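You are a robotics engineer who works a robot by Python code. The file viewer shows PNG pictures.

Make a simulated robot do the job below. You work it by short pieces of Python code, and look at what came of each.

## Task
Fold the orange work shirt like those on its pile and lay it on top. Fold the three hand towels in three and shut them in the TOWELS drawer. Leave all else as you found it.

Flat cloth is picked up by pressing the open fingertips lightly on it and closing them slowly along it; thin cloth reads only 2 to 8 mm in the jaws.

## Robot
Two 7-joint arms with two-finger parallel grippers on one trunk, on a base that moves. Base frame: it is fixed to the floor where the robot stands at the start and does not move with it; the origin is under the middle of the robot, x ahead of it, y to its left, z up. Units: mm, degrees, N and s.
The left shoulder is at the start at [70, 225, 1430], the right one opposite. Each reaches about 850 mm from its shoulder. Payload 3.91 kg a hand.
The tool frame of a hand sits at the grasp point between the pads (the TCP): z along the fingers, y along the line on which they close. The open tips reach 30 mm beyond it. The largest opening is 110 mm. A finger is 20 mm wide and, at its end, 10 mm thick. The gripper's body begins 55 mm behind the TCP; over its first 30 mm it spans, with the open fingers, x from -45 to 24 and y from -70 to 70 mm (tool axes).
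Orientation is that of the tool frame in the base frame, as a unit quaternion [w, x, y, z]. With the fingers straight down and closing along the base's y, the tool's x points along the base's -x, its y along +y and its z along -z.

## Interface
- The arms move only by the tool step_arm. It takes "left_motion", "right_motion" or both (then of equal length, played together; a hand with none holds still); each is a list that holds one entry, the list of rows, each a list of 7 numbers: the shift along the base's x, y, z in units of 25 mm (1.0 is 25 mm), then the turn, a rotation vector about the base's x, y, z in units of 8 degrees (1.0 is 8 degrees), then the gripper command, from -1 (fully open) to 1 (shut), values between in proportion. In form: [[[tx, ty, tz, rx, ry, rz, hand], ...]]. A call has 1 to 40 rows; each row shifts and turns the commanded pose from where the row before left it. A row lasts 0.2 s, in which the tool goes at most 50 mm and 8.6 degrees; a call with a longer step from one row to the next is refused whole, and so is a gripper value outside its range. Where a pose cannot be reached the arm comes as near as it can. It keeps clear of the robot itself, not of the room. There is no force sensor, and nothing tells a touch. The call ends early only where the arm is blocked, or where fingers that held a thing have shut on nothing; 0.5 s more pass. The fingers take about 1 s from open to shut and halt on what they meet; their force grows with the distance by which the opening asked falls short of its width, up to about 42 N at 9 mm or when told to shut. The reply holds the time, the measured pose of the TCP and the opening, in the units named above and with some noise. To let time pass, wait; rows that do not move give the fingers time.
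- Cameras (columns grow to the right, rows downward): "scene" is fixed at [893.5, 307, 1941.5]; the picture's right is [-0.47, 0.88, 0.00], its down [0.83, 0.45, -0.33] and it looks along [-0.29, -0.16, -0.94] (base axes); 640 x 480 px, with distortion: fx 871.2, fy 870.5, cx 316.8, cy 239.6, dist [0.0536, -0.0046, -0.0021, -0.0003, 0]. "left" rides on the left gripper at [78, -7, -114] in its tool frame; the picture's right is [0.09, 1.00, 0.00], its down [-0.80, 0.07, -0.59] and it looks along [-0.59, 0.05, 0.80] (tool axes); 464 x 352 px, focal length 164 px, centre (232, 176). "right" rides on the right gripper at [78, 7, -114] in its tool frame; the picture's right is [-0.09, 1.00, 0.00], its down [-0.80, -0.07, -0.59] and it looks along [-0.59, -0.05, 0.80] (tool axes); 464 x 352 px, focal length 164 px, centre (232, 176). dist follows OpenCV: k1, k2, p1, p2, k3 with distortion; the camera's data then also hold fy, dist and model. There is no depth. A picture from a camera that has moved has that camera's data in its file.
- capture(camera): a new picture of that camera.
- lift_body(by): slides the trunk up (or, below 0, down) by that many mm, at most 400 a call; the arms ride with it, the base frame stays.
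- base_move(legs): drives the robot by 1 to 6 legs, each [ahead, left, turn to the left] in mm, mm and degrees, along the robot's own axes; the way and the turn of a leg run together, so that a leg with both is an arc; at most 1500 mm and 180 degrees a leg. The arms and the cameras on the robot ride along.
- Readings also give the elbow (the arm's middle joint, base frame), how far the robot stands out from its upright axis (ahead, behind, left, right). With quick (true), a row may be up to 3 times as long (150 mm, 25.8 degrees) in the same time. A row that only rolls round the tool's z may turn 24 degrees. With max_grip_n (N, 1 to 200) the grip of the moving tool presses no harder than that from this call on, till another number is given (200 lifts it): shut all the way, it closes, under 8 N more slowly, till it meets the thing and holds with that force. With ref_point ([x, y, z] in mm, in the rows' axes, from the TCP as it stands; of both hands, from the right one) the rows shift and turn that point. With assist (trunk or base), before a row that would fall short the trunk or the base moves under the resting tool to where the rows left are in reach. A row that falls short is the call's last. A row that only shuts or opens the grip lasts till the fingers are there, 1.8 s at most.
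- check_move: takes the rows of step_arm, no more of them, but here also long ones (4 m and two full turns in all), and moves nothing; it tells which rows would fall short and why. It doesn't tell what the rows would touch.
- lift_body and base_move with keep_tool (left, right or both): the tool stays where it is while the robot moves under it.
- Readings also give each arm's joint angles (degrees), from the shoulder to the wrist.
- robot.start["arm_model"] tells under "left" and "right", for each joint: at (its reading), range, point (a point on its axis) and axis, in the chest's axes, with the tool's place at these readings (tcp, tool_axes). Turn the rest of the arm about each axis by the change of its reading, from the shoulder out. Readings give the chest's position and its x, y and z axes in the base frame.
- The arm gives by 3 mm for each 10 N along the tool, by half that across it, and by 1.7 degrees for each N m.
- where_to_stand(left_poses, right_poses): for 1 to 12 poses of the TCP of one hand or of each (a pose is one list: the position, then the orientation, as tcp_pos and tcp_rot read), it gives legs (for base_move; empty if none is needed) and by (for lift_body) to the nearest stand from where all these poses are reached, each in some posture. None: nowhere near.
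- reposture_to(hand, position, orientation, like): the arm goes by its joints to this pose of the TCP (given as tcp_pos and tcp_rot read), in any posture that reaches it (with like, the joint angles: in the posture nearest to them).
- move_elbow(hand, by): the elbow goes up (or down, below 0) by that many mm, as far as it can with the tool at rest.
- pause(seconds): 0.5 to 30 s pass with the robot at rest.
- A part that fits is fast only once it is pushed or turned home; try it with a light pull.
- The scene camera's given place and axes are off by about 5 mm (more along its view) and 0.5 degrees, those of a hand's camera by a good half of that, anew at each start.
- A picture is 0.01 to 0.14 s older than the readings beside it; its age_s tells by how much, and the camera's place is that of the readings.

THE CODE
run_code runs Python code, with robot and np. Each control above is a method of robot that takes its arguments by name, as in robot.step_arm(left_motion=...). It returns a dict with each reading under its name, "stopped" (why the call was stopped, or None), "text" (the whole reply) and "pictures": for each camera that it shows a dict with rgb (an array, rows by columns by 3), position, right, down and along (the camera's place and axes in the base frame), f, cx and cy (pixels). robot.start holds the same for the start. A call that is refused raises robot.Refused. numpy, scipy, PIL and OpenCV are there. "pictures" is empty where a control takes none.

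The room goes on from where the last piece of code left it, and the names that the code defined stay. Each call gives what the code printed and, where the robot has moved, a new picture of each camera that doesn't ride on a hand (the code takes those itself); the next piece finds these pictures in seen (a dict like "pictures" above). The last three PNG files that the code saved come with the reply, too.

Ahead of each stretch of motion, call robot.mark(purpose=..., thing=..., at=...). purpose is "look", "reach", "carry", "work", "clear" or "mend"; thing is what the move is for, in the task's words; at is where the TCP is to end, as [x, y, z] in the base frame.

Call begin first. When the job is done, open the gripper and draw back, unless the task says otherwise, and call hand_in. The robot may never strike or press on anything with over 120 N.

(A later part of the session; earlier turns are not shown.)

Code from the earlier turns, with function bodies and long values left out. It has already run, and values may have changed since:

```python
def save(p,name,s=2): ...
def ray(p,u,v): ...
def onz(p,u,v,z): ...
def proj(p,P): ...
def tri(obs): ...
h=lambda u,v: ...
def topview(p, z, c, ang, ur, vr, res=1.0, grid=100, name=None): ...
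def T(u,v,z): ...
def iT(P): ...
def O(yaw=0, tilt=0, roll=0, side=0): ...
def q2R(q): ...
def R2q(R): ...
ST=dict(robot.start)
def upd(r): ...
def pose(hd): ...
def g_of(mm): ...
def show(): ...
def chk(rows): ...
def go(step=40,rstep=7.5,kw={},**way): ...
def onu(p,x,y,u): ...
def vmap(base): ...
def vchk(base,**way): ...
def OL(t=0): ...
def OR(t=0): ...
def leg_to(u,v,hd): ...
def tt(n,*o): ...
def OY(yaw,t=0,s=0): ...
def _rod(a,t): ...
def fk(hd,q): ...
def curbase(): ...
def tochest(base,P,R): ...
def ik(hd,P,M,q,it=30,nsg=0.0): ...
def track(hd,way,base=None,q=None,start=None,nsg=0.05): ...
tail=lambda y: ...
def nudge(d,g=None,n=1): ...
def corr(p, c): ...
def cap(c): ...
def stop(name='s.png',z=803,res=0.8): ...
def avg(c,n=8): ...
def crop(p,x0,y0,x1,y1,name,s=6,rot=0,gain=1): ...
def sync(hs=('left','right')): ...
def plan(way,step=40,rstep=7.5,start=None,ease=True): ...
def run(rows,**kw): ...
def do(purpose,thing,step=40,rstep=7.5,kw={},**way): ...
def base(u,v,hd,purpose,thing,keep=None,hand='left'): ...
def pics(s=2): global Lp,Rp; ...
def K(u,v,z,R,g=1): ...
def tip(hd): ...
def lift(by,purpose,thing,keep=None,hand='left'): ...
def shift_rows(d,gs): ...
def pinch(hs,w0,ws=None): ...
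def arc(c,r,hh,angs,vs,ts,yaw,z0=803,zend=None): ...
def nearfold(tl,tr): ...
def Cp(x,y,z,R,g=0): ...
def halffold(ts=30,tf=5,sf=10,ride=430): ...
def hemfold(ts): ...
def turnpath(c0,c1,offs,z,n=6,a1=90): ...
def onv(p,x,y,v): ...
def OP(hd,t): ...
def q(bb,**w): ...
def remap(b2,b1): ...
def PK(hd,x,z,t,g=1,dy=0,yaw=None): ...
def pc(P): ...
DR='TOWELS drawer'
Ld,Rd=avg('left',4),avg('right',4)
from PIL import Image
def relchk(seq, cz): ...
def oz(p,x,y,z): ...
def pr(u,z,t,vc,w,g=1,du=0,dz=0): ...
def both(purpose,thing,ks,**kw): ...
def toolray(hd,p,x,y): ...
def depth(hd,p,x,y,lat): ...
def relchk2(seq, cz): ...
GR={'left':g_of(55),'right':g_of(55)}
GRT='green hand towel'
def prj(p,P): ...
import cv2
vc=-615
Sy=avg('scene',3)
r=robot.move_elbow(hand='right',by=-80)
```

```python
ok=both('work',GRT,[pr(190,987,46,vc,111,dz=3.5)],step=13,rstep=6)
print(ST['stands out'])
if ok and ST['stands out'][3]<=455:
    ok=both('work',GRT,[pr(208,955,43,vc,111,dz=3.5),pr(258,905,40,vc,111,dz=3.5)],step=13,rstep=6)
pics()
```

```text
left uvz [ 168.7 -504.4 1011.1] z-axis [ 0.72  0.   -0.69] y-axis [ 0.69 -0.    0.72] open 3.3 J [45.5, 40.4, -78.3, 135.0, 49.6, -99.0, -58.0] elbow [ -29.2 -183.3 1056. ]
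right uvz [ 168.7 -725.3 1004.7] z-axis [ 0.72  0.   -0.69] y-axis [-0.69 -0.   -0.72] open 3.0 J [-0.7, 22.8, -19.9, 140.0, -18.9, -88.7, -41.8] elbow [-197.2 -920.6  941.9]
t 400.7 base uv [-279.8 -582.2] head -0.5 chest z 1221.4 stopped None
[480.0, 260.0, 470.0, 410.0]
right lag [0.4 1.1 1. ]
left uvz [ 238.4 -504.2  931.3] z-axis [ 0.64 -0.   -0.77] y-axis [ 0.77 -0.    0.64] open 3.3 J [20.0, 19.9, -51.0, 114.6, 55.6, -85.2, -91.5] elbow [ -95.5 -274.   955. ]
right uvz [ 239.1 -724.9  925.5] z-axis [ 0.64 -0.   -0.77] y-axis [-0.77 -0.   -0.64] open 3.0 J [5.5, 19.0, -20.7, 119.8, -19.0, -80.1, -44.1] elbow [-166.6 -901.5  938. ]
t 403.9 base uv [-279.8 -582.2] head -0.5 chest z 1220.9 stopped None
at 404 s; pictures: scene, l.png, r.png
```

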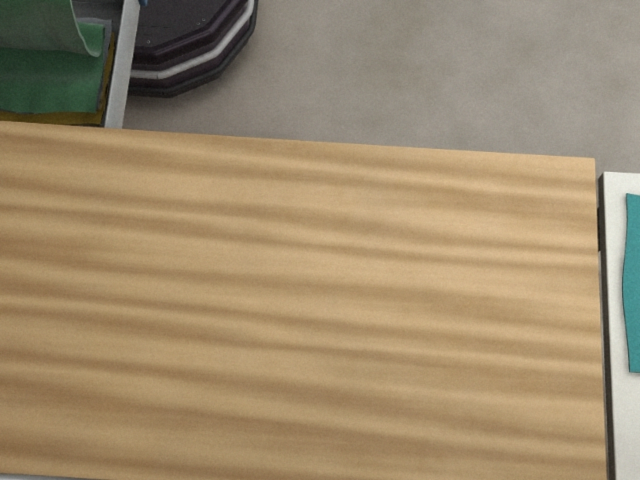

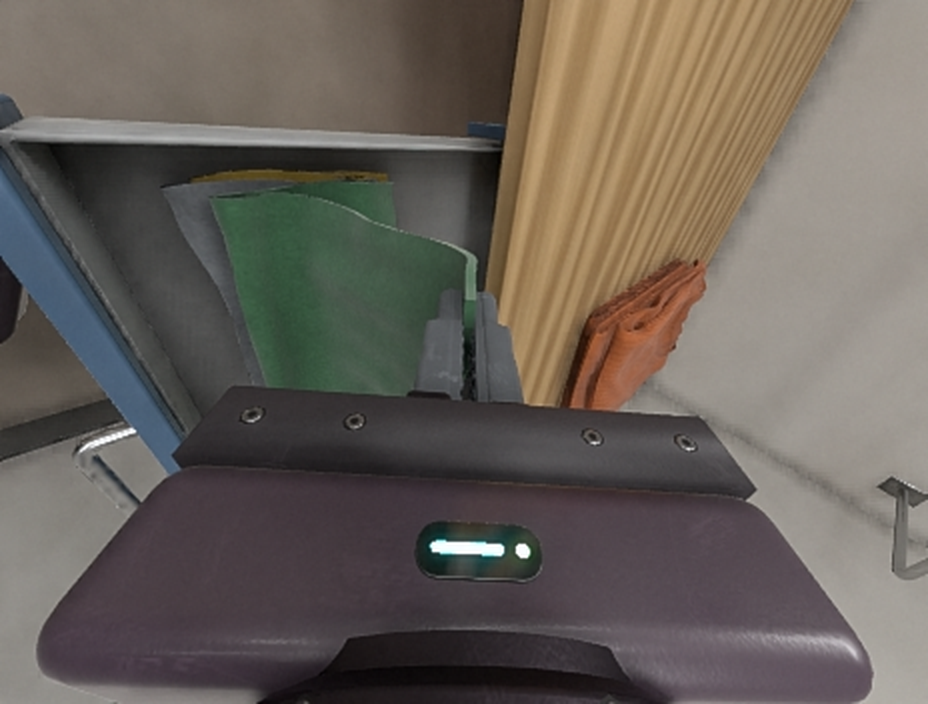

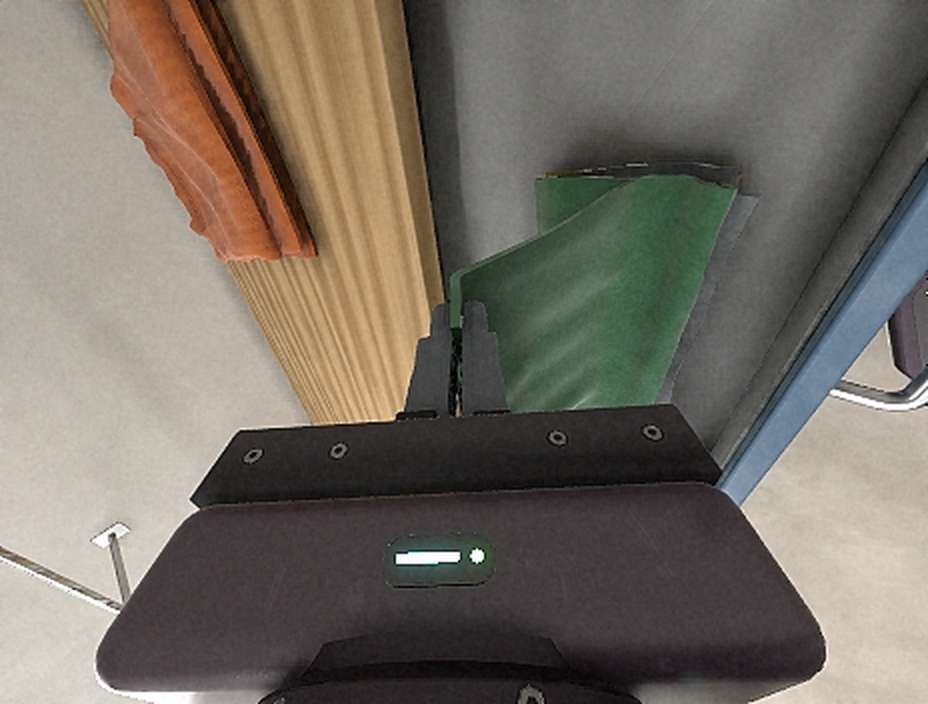

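```python
print('hem L',oz(Lp,*h(392,182),701),' hem R',oz(Rp,*h(535,179),699))
print('fold L',oz(Lp,*h(210,199),711),oz(Lp,*h(266,382),711),' fold R',oz(Rp,*h(738,188),711),oz(Rp,*h(695,305),711),oz(Rp,*h(660,402),711))
Sy=avg('scene',3); print('scene fold',oz(Sy,103,25,711),' corner2',oz(Sy,96,56,718),oz(Sy,0,48,718))
```

```text
hem L [ 336.3 -488.4  701. ]  hem R [ 335.8 -749.   699. ]
fold L [ 186.4 -492.5  711. ] [ 180.5 -661.5  711. ]  fold R [ 178.4 -750.3  711. ] [ 178.2 -664.   711. ] [ 177.4 -553.9  711. ]
scene fold [ 184.  -492.7  711. ]  corner2 [ 245.1 -493.5  718. ] [ 242.3 -646.4  718. ]
at 404 s; pictures: none, as the robot has not moved
```

```python
vc=-617
ok=both('work',GRT,[pr(313,857,35,vc,111,dz=3.5),pr(291,830,31,vc,111,dz=3.5),pr(251,792,26,vc,111,dz=3,du=-1)],step=13,rstep=6)
pics()
```

```text
left uvz [ 236.  -506.9  821.6] z-axis [ 0.44 -0.   -0.9 ] y-axis [ 0.9  -0.    0.44] open 3.3 J [7.7, 3.5, -34.5, 99.5, 45.5, -79.1, -100.6] elbow [-149.7 -354.9  926. ]
right uvz [ 238.2 -727.2  816.3] z-axis [ 0.44  0.   -0.9 ] y-axis [-0.9  -0.   -0.44] open 3.0 J [4.5, 11.9, -17.5, 103.5, -23.2, -78.1, -47.3] elbow [-169.7 -867.2  929. ]
t 407.6 base uv [-279.8 -582.2] head -0.5 chest z 1221.3 stopped None
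at 408 s; pictures: scene, l.png, r.png
```

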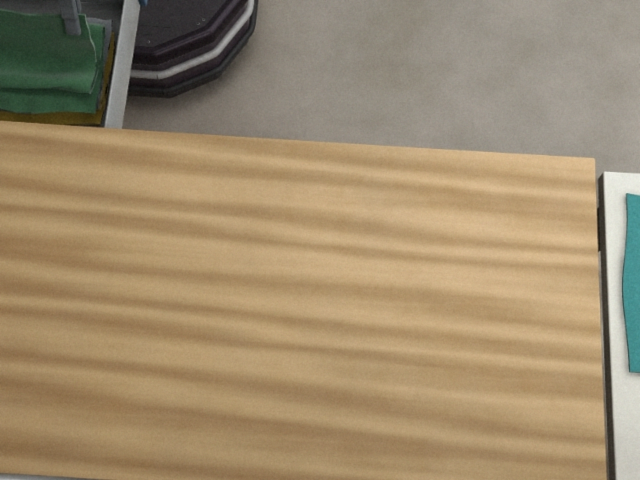

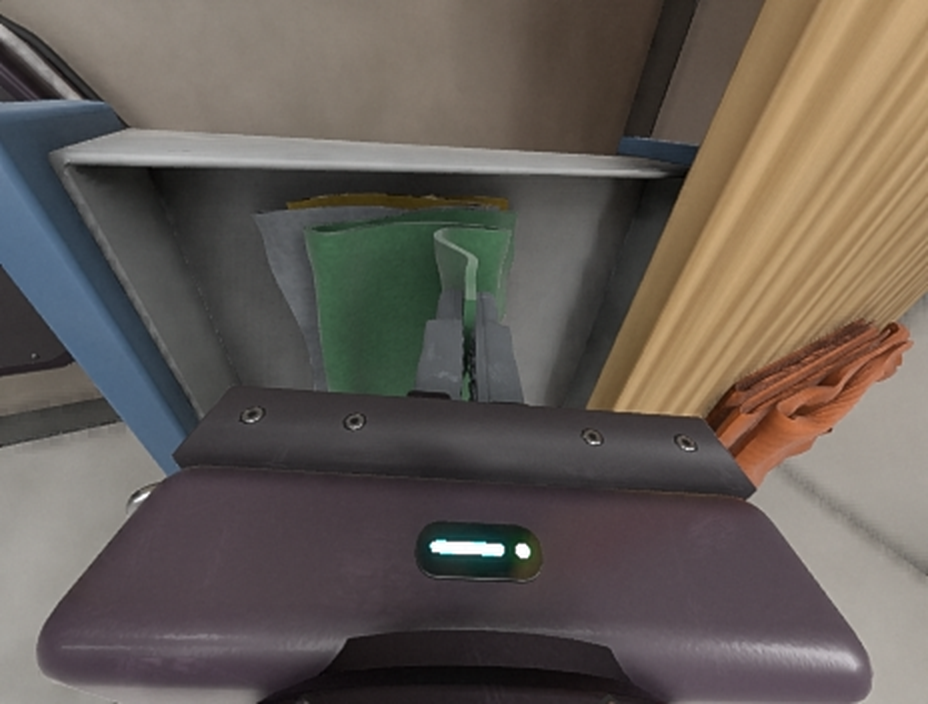

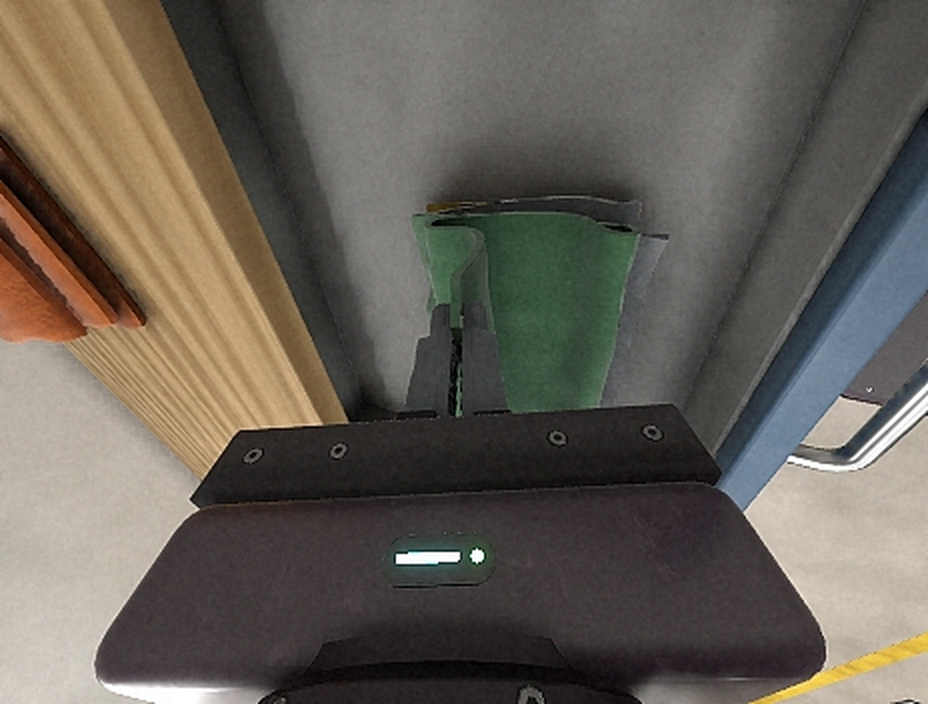

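```python
print('fold2 L',oz(Lp,*h(503,229),720),oz(Lp,*h(497,300),720),' R',oz(Rp,*h(426,224),720),oz(Rp,*h(433,300),720))
Sy=avg('scene',3); print(oz(Sy,91,94,720),oz(Sy,50,90,720),oz(Sy,0,88,720))
tt('fold2L',(Lp,503,229),(Sy,182,188))
tt('fold1L',(Lp,304,230),(Sy,206,52))
crop(Sy,0,0,160,140,'c.png',6,0,1.6)
```

```text
fold2 L [ 314.5 -495.2  720. ] [ 319.2 -552.3  720. ]  R [ 309.5 -749.7  720. ] [ 313.8 -691.7  720. ]
[ 313.5 -490.8  720. ] [ 311.3 -555.3  720. ] [ 313.7 -632.9  720. ]
fold2L [ 313.3 -492.9  721.1] [1.9, 1.9]
fold1L [ 186.1 -492.4  712.2] [0.2, 0.2]
at 408 s; pictures: c.png
```

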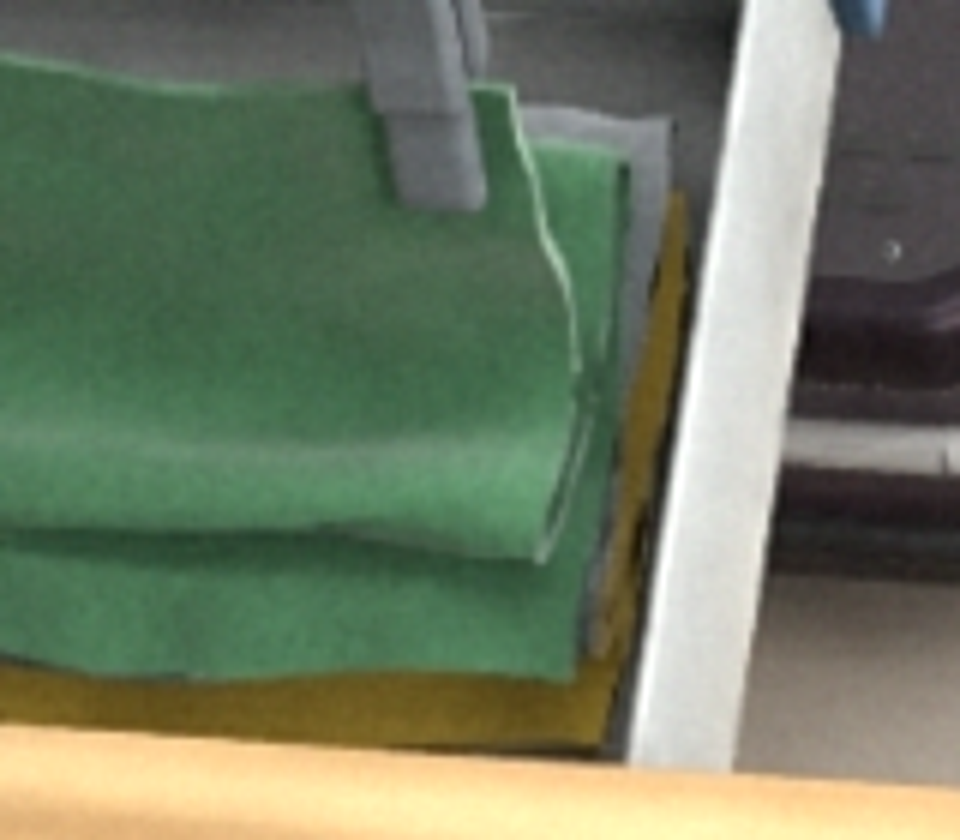

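```python
ok=both('mend',GRT,[pr(292,835,31,vc,111,dz=3.5),pr(318,856,34,vc,111,dz=3.5),pr(330,838,33,vc,111,dz=3.5),pr(306,810,30,vc,111,dz=3.5),pr(268,778,26,vc,111,dz=3,du=-1)],step=13,rstep=6)
pics(); Sy=avg('scene',3); crop(Sy,0,0,160,140,'c.png',6,0,1.6)
```

```text
left uvz [ 254.3 -505.4  807.4] z-axis [ 0.44 -0.   -0.9 ] y-axis [ 0.9  -0.    0.44] open 3.3 J [8.1, -0.3, -30.0, 94.5, 41.0, -75.7, -100.9] elbow [-146.7 -372.7  927. ]
right uvz [ 255.3 -727.   802.3] z-axis [ 0.44 -0.   -0.9 ] y-axis [-0.9  -0.   -0.44] open 3.0 J [7.8, 13.2, -19.9, 98.3, -22.4, -75.2, -45.9] elbow [-153.8 -873.3  933. ]
t 412.6 base uv [-279.8 -582.2] head -0.5 chest z 1221.4 stopped None
at 413 s; pictures: scene, l.png, r.png, c.png
```

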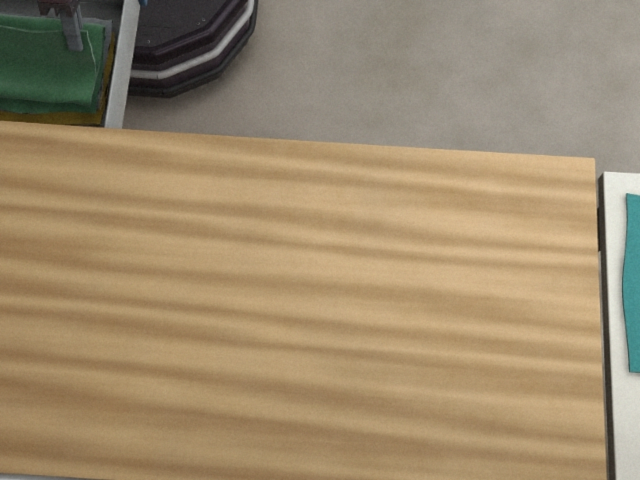

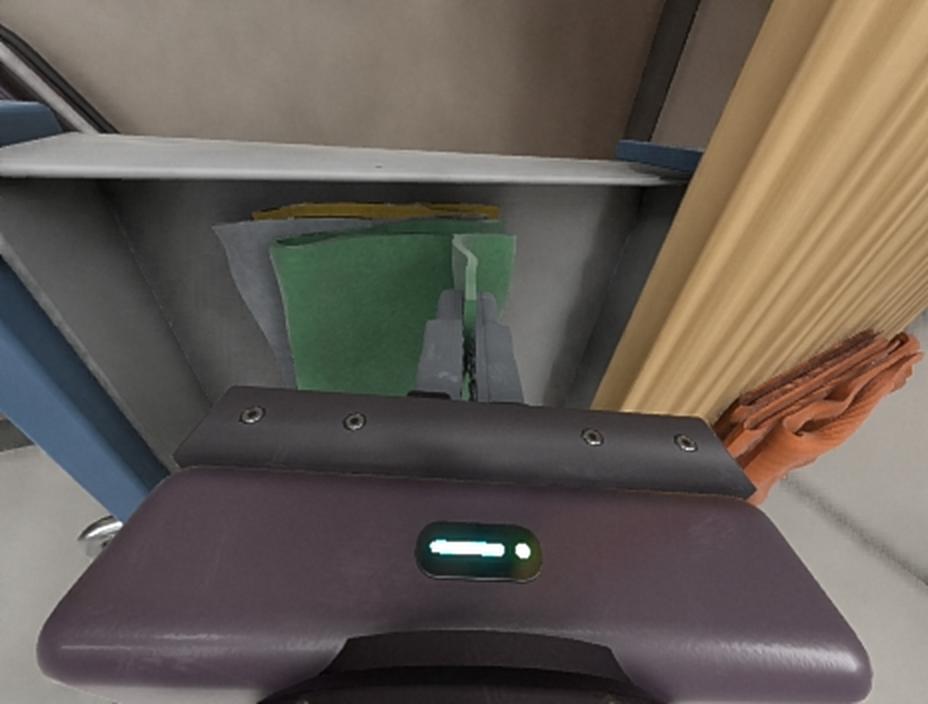

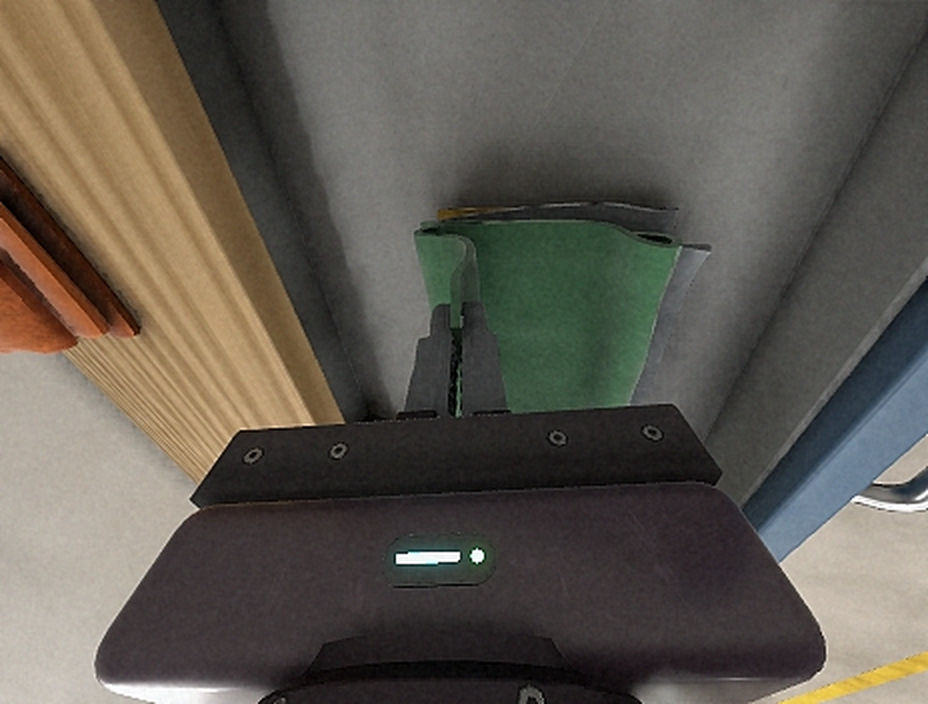

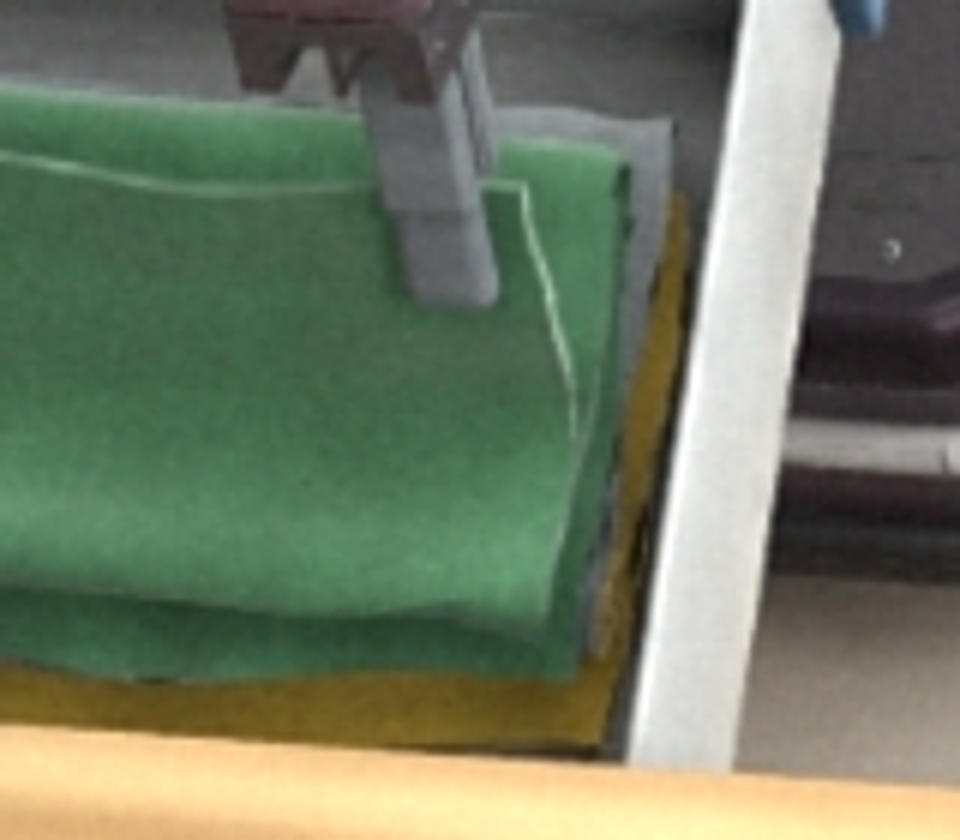

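```python
print('fold2 L',oz(Lp,*h(516,236),716),' R',oz(Rp,*h(415,233),716))
ok=both('work',GRT,[pr(227,738,22,vc,111,dz=1.5,du=-3)],step=12,rstep=6)
if ok:
    robot.mark(purpose='clear',thing=GRT,at=list(map(float,T(210,-506,860))))
    rows=[[0,0,0,0,0,0,g_of(30)]]
    r=robot.step_arm(left_motion=[rows],right_motion=[rows]); upd(r); GR['left']=GR['right']=g_of(30); print(ST['left_opening'],ST['right_opening'])
    ok=both('clear',GRT,[pr(213,766,25,vc,111,g_of(38),du=-1),pr(215,850,35,vc,111,g_of(50))],step=18,rstep=6)
pics()
```

```text
fold2 L [ 336.6 -495.   716. ]  R [ 330.3 -746.6  716. ]
left uvz [ 212.  -505.4  766.9] z-axis [ 0.38 -0.   -0.93] y-axis [0.93 0.   0.38] open 3.3 J [1.5, -0.1, -30.0, 95.6, 40.0, -73.7, -99.9] elbow [-181.2 -371.3  922. ]
right uvz [ 218.5 -727.2  764.9] z-axis [ 0.38  0.   -0.93] y-axis [-0.93 -0.   -0.38] open 3.0 J [2.9, 14.1, -20.4, 98.6, -22.5, -74.1, -45.0] elbow [-178.7 -877.4  930. ]
t 414.3 base uv [-279.8 -582.2] head -0.5 chest z 1221.4 stopped None
30.4 30.0
left uvz [ 197.9 -505.3  873.5] z-axis [ 0.57  0.   -0.82] y-axis [0.82 0.   0.57] open 50.2 J [11.2, 18.9, -51.5, 114.2, 59.1, -80.9, -94.6] elbow [-137.4 -279.2  941. ]
right uvz [ 197.2 -727.1  875. ] z-axis [ 0.57 -0.   -0.82] y-axis [-0.82 -0.   -0.57] open 49.8 J [-1.2, 23.2, -22.7, 120.9, -19.2, -78.0, -39.9] elbow [-200.8 -921.2  943. ]
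t 417.2 base uv [-279.8 -582.2] head -0.5 chest z 1221.6 stopped None
at 417 s; pictures: scene, l.png, r.png
```

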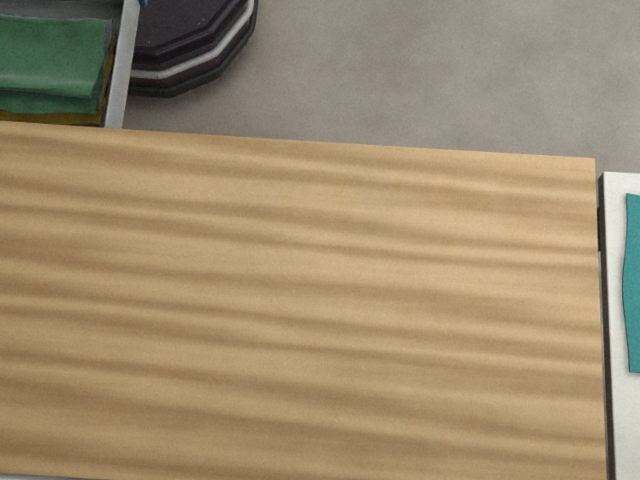

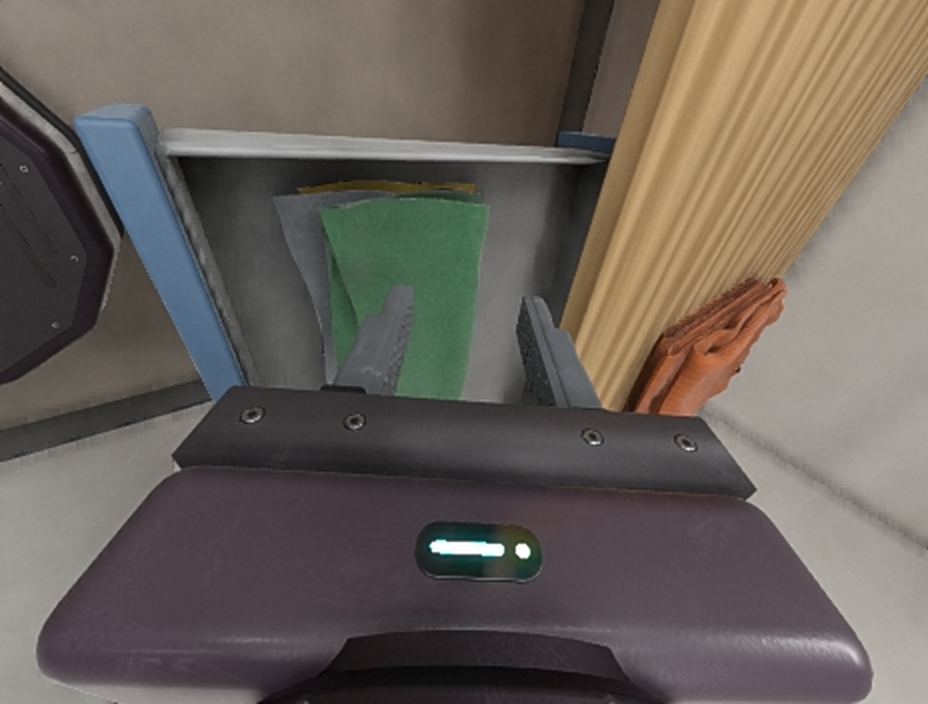

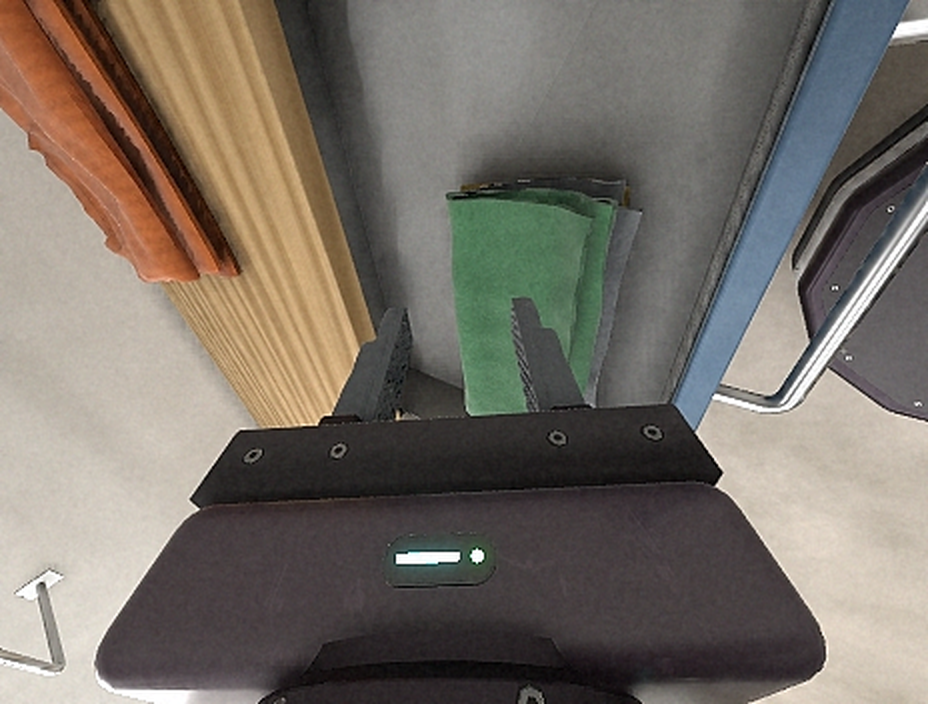

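```python
Ly=avg('left',5); Ry=avg('right',5); Sy=avg('scene',4)
tt('top hem L',(Ly,320,211),(Sy,210,42))
tt('fold2 L',(Ly,489,206),(Sy,184,196))
print('top hem L',oz(Ly,*h(320,211),720),oz(Ly,*h(358,310),720),' R',oz(Ry,*h(594,219),720),oz(Ry,*h(572,330),720))
print('fold2 L',oz(Ly,*h(489,206),722),oz(Ly,*h(472,330),722),' R',oz(Ry,*h(448,198),722),oz(Ry,*h(458,330),722))
im=np.hstack([Ly['rgb'][80:210,130:250],Ry['rgb'][80:210,210:330]]).astype(float)*1.3
Image.fromarray(np.clip(im,0,255).astype(np.uint8)).resize((1440,780),Image.BICUBIC).save('c.png')
crop(Sy,0,0,160,140,'s.png',6,0,1.6)
```

```text
top hem L [ 183.6 -488.3  723.4] [1.2, 1.2]
fold2 L [ 323.1 -489.6  726.9] [3.0, 3.0]
top hem L [ 184.6 -490.4  720. ] [ 202.1 -569.8  720. ]  R [ 192.3 -741.4  720. ] [ 197.9 -649.3  720. ]
fold2 L [ 328.1 -494.1  722. ] [ 326.1 -624.6  722. ]  R [ 316.2 -750.4  722. ] [ 322.6 -614.1  722. ]
at 417 s; pictures: c.png, s.png
```

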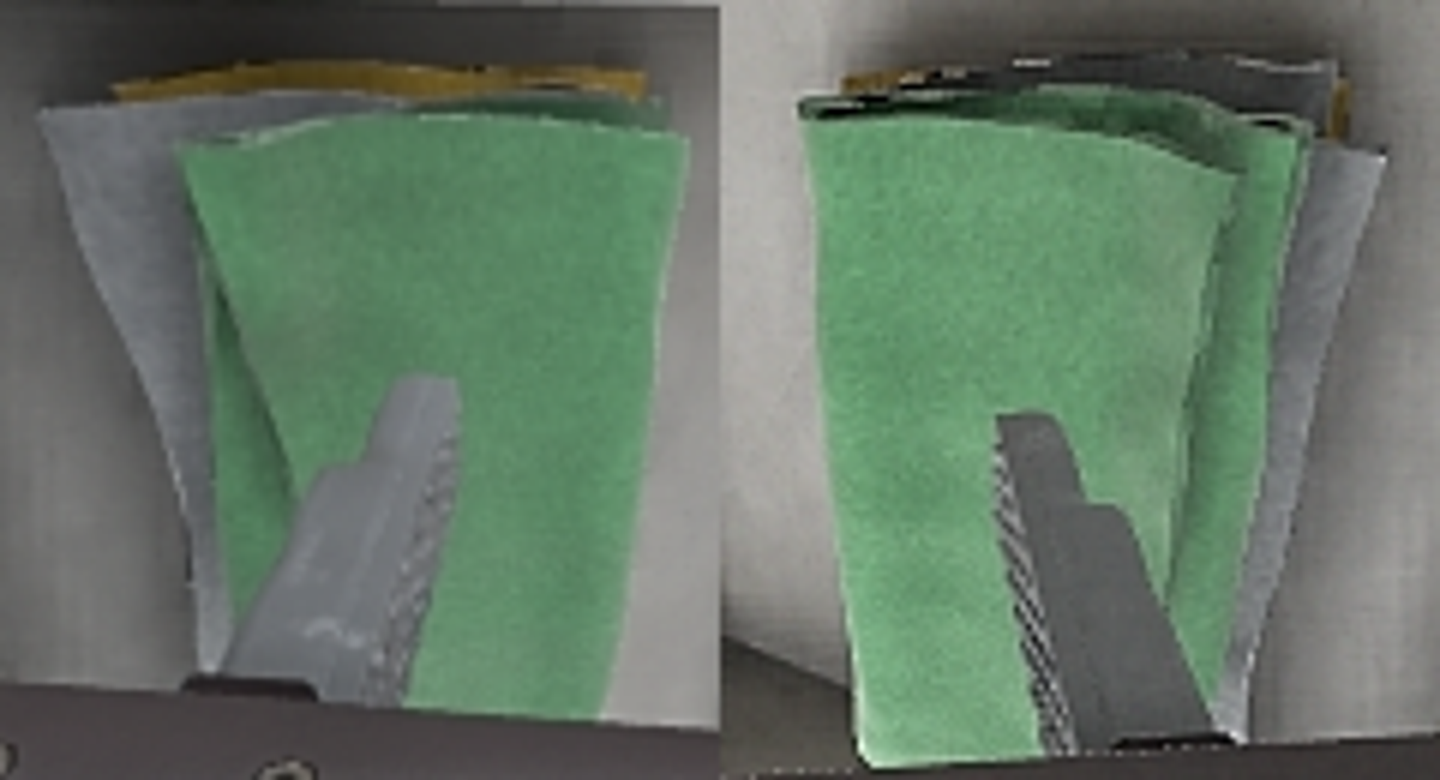

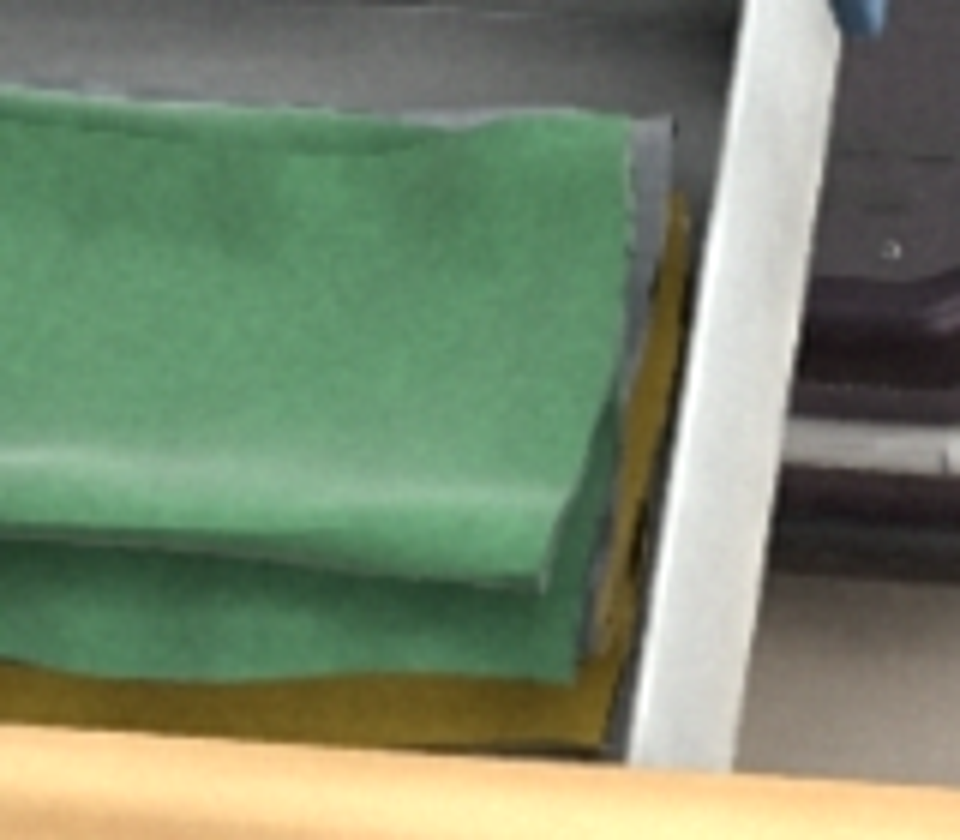

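```python
ok=do('reach',DR,step=35,left=[K(85,-510,835,OY(-90,50),g_of(20)),K(65,-514,765,OY(-90,60),1),K(90,-515,730,OY(-90,62),1)])
if ok:
    ok=do('work',DR,step=18,left=[K(392,-515,730,OY(-90,62),1)])
pics()
```

```text
left uvz [  63.6 -514.6  743.4] z-axis [ 0.88  0.   -0.47] y-axis [ 0.47 -0.    0.88] open 0.0 J [67.4, 7.3, -146.6, 105.9, -18.5, -98.2, 74.6] elbow [  64.  -336.3 1092. ]
right uvz [ 197.1 -727.1  874.7] z-axis [ 0.57 -0.   -0.82] y-axis [-0.82 -0.   -0.57] open 49.8 J [-1.1, 23.5, -23.0, 120.8, -19.3, -77.9, -39.5] elbow [-199.3 -922.9  944. ]
t 420.4 base uv [-279.8 -582.2] head -0.5 chest z 1222.3 stopped None
left uvz [ 364.7 -515.1  743.4] z-axis [ 0.88  0.   -0.47] y-axis [ 0.47 -0.    0.88] open 0.0 J [68.0, 13.7, -128.9, 65.4, 5.4, -51.3, 33.6] elbow [  63.8 -307.7 1099. ]
right uvz [ 197.1 -727.   874.6] z-axis [ 0.57 -0.   -0.82] y-axis [-0.82 -0.   -0.57] open 49.8 J [-1.2, 23.3, -22.8, 121.0, -19.5, -78.1, -39.5] elbow [-200.3 -922.5  942. ]
t 424.6 base uv [-279.8 -582.2] head -0.5 chest z 1221.0 stopped None
at 425 s; pictures: scene, l.png, r.png
```

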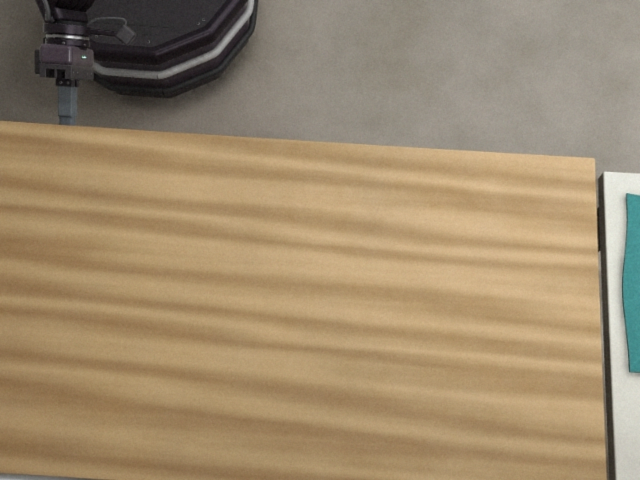

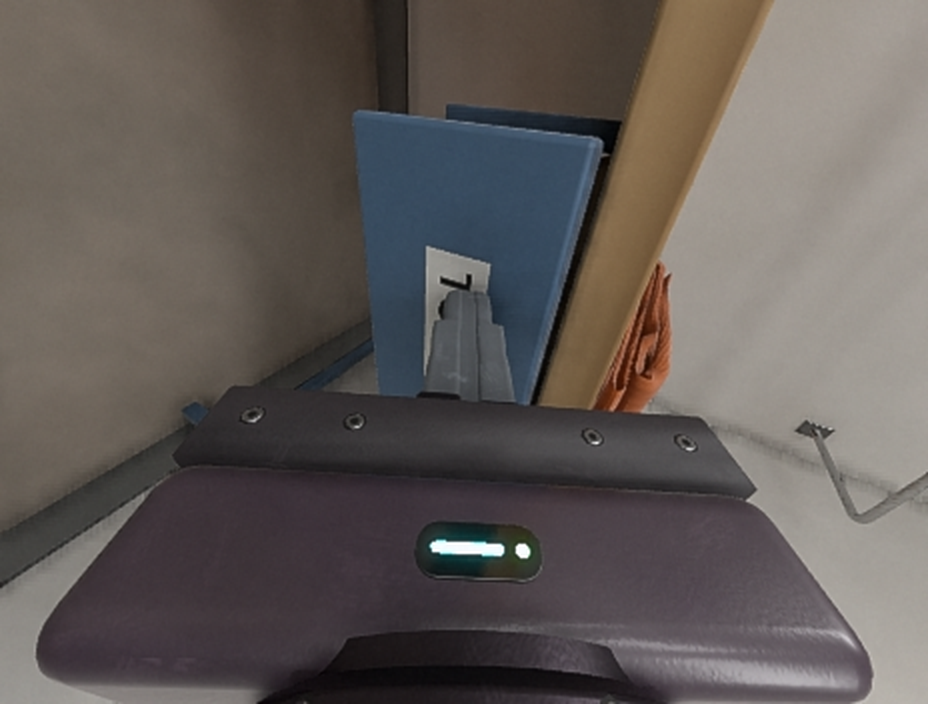

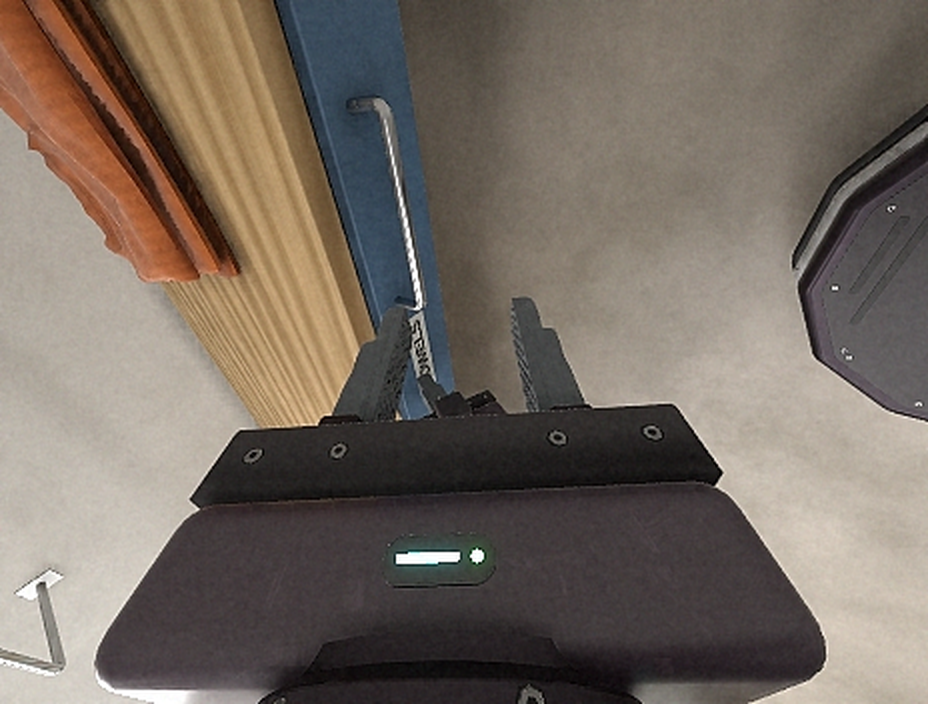

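```python
robot.mark(purpose='work',thing=DR,at=list(map(float,T(385,-515,744))))
for i,st_ in enumerate([12,5,5,5,5,5,5]):
    u0=tip('left')[0]
    r=robot.step_arm(left_motion=[[list(map(float,T(st_,0,0)/25))+[0,0,0,1]]]); upd(r)
    u1=tip('left')[0]; print(st_,round(u1,1),round(u1-u0,1),r['stopped'])
    if u1-u0<0.45*st_ or r['stopped']: break
show(); pics()
```

```text
12 404.5 13.4 None
5 407.9 3.4 None
5 409.6 1.7 None
left uvz [ 383.2 -514.8  743.7] z-axis [ 0.88  0.   -0.47] y-axis [ 0.47 -0.    0.88] open 0.0 J [67.0, 12.1, -127.3, 60.2, 4.1, -47.8, 33.5] elbow [  62.3 -315.8 1094. ]
right uvz [ 196.1 -726.7  875.1] z-axis [ 0.57 -0.   -0.82] y-axis [-0.82 -0.   -0.57] open 49.8 J [-1.2, 23.3, -22.8, 121.0, -19.5, -78.1, -39.5] elbow [-199.8 -921.6  942. ]
t 426.2 base uv [-280.  -582.1] head -0.5 chest z 1221.1 stopped None
at 426 s; pictures: scene, l.png, r.png
```

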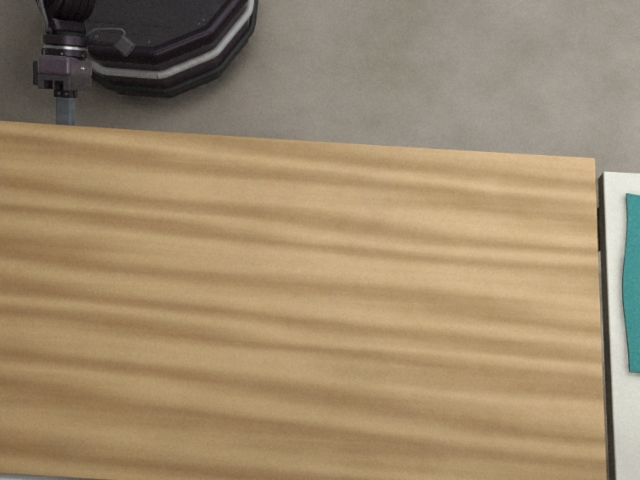

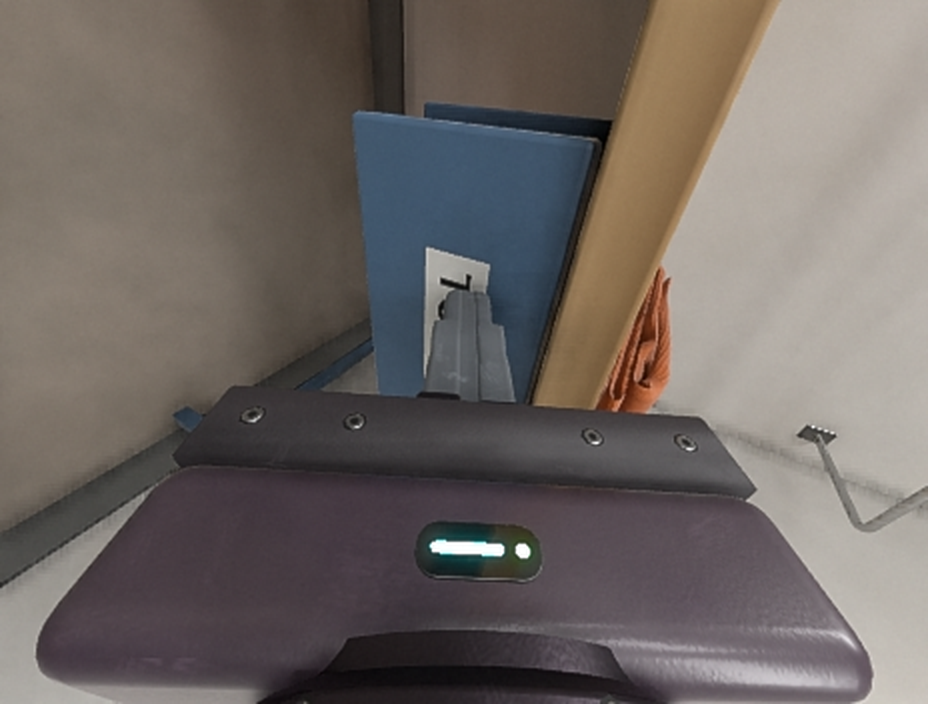

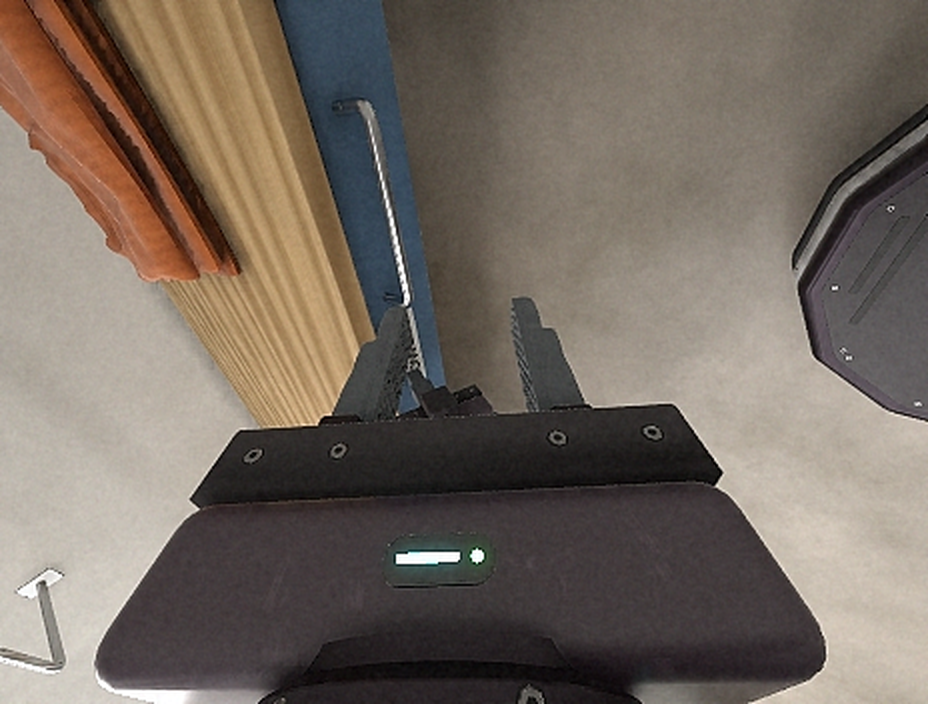

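```python
Rz=avg('right',5)
print('now', oz(Rz,*h(377,140),739), oz(Rz,*h(400,270),739))
print('before', oz(Rd,(1046-696)/1.5,(650-528)/1.5,739), oz(Rd,(1044.5-696)/1.5,(710-528)/1.5,739))
tl=[]
for p_ in [Rd,Rz]:
    im=cv2.resize(p_['rgb'].astype(np.uint8),None,fx=5,fy=5,interpolation=cv2.INTER_CUBIC).copy()
    pts=[prj(p_,T(377,v_,739)) for v_ in np.linspace(-810,-655,8)]
    for x,y,z in pts: cv2.circle(im,(int((x+.5)*5),int((y+.5)*5)),3,(255,0,0),-1)
    cx_=int(np.mean([x for x,y,z in pts])*5); cy_=int(np.mean([y for x,y,z in pts])*5)
    tl.append(im[max(cy_-350,0):max(cy_-350,0)+700,cx_-250:cx_+250])
Image.fromarray(np.hstack(tl)).save('c.png')
```

```text
now [ 369.8 -795.6  739. ] [ 375.9 -681.6  739. ]
before [ 373.9 -783.7  739. ] [ 373.3 -688.6  739. ]
at 426 s; pictures: c.png
```

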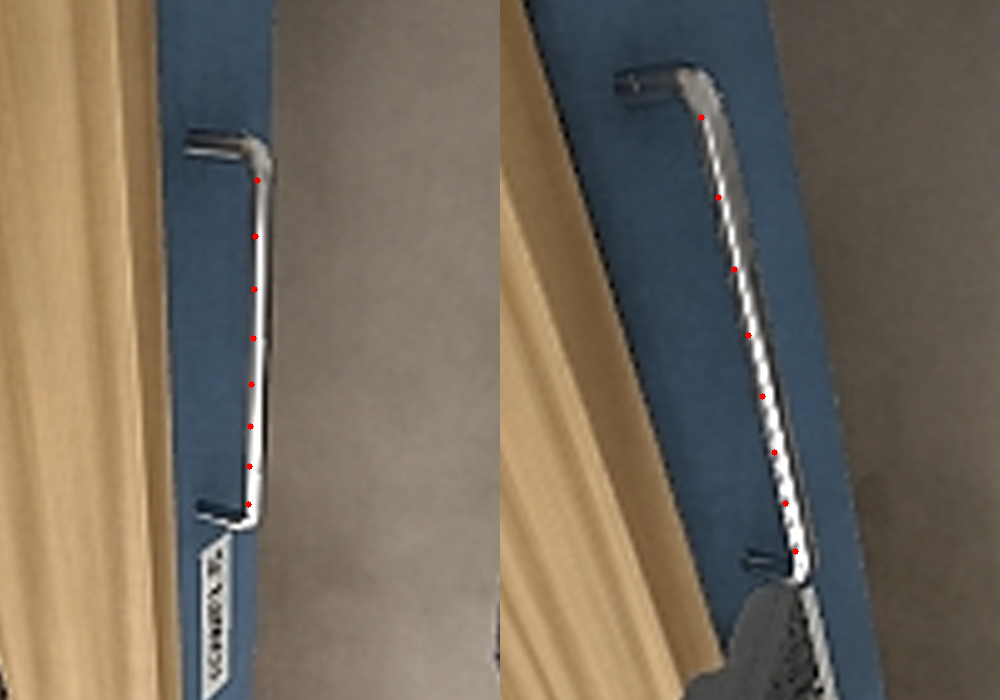

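```python
sync()
ok=do('clear',DR,step=35,left=[K(345,-510,755,OY(-90,62),g_of(20)),K(260,-470,930,OY(-90,58),g_of(70))])
Lz=avg('left',4); Rz=avg('right',4); pics()
```

```text
left lag [ 4.8  0.1 -0.6]
right lag [ 1.4  0.2 -0.7]
left uvz [ 239.4 -469.9  945.3] z-axis [ 0.85 -0.   -0.53] y-axis [0.53 0.   0.85] open 70.0 J [75.2, 50.4, -102.0, 123.7, -23.3, -70.9, 30.4] elbow [  -4.7 -143.8 1164. ]
right uvz [ 197.5 -726.5  874.4] z-axis [ 0.57 -0.   -0.82] y-axis [-0.82 -0.   -0.57] open 49.8 J [-1.1, 23.2, -22.8, 121.0, -19.5, -78.1, -39.5] elbow [-199.8 -921.6  942. ]
t 428.6 base uv [-279.8 -582.2] head -0.5 chest z 1220.9 stopped None
at 429 s; pictures: scene, l.png, r.png
```

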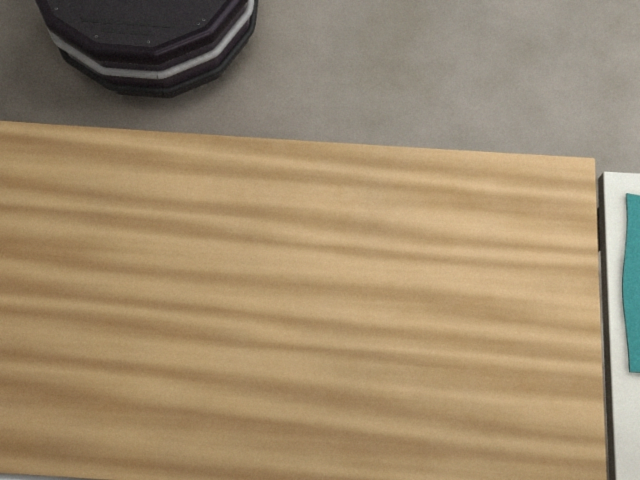

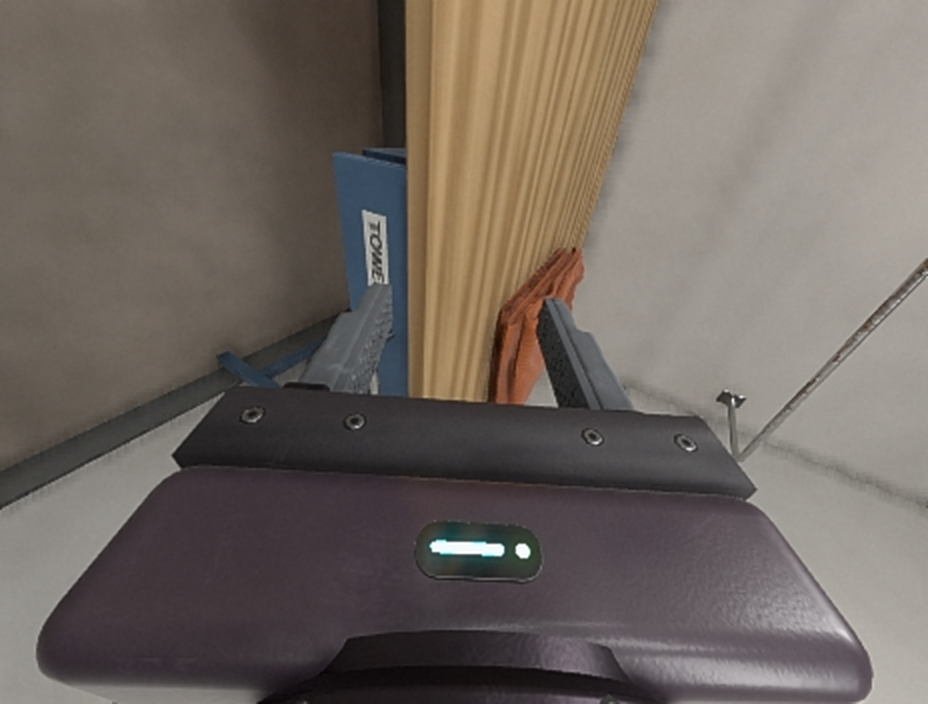

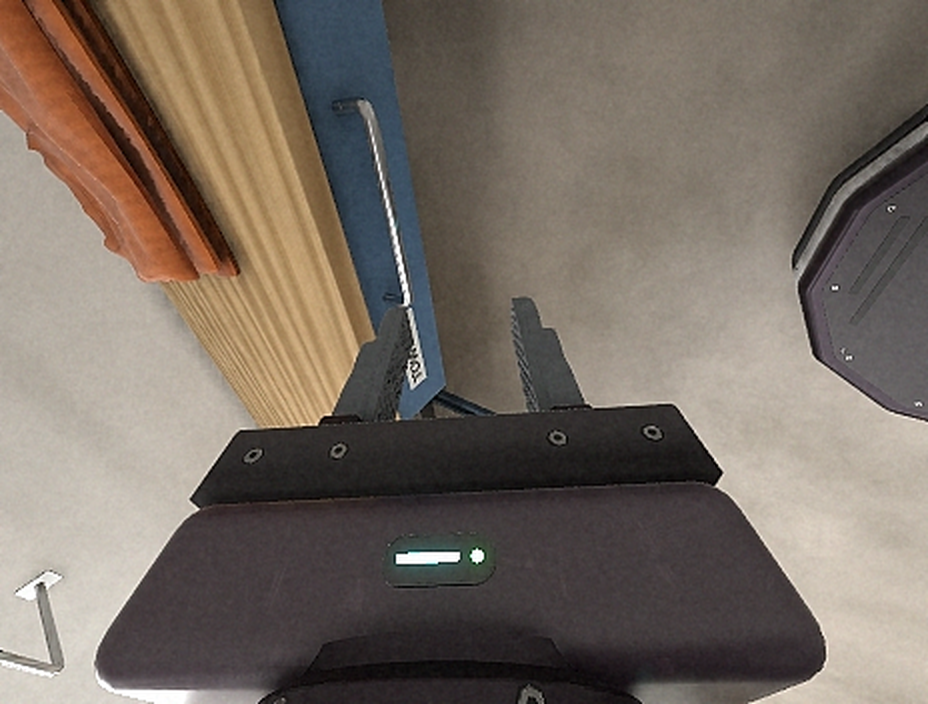

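Request:
hand_in()

```text
Handed in.
```

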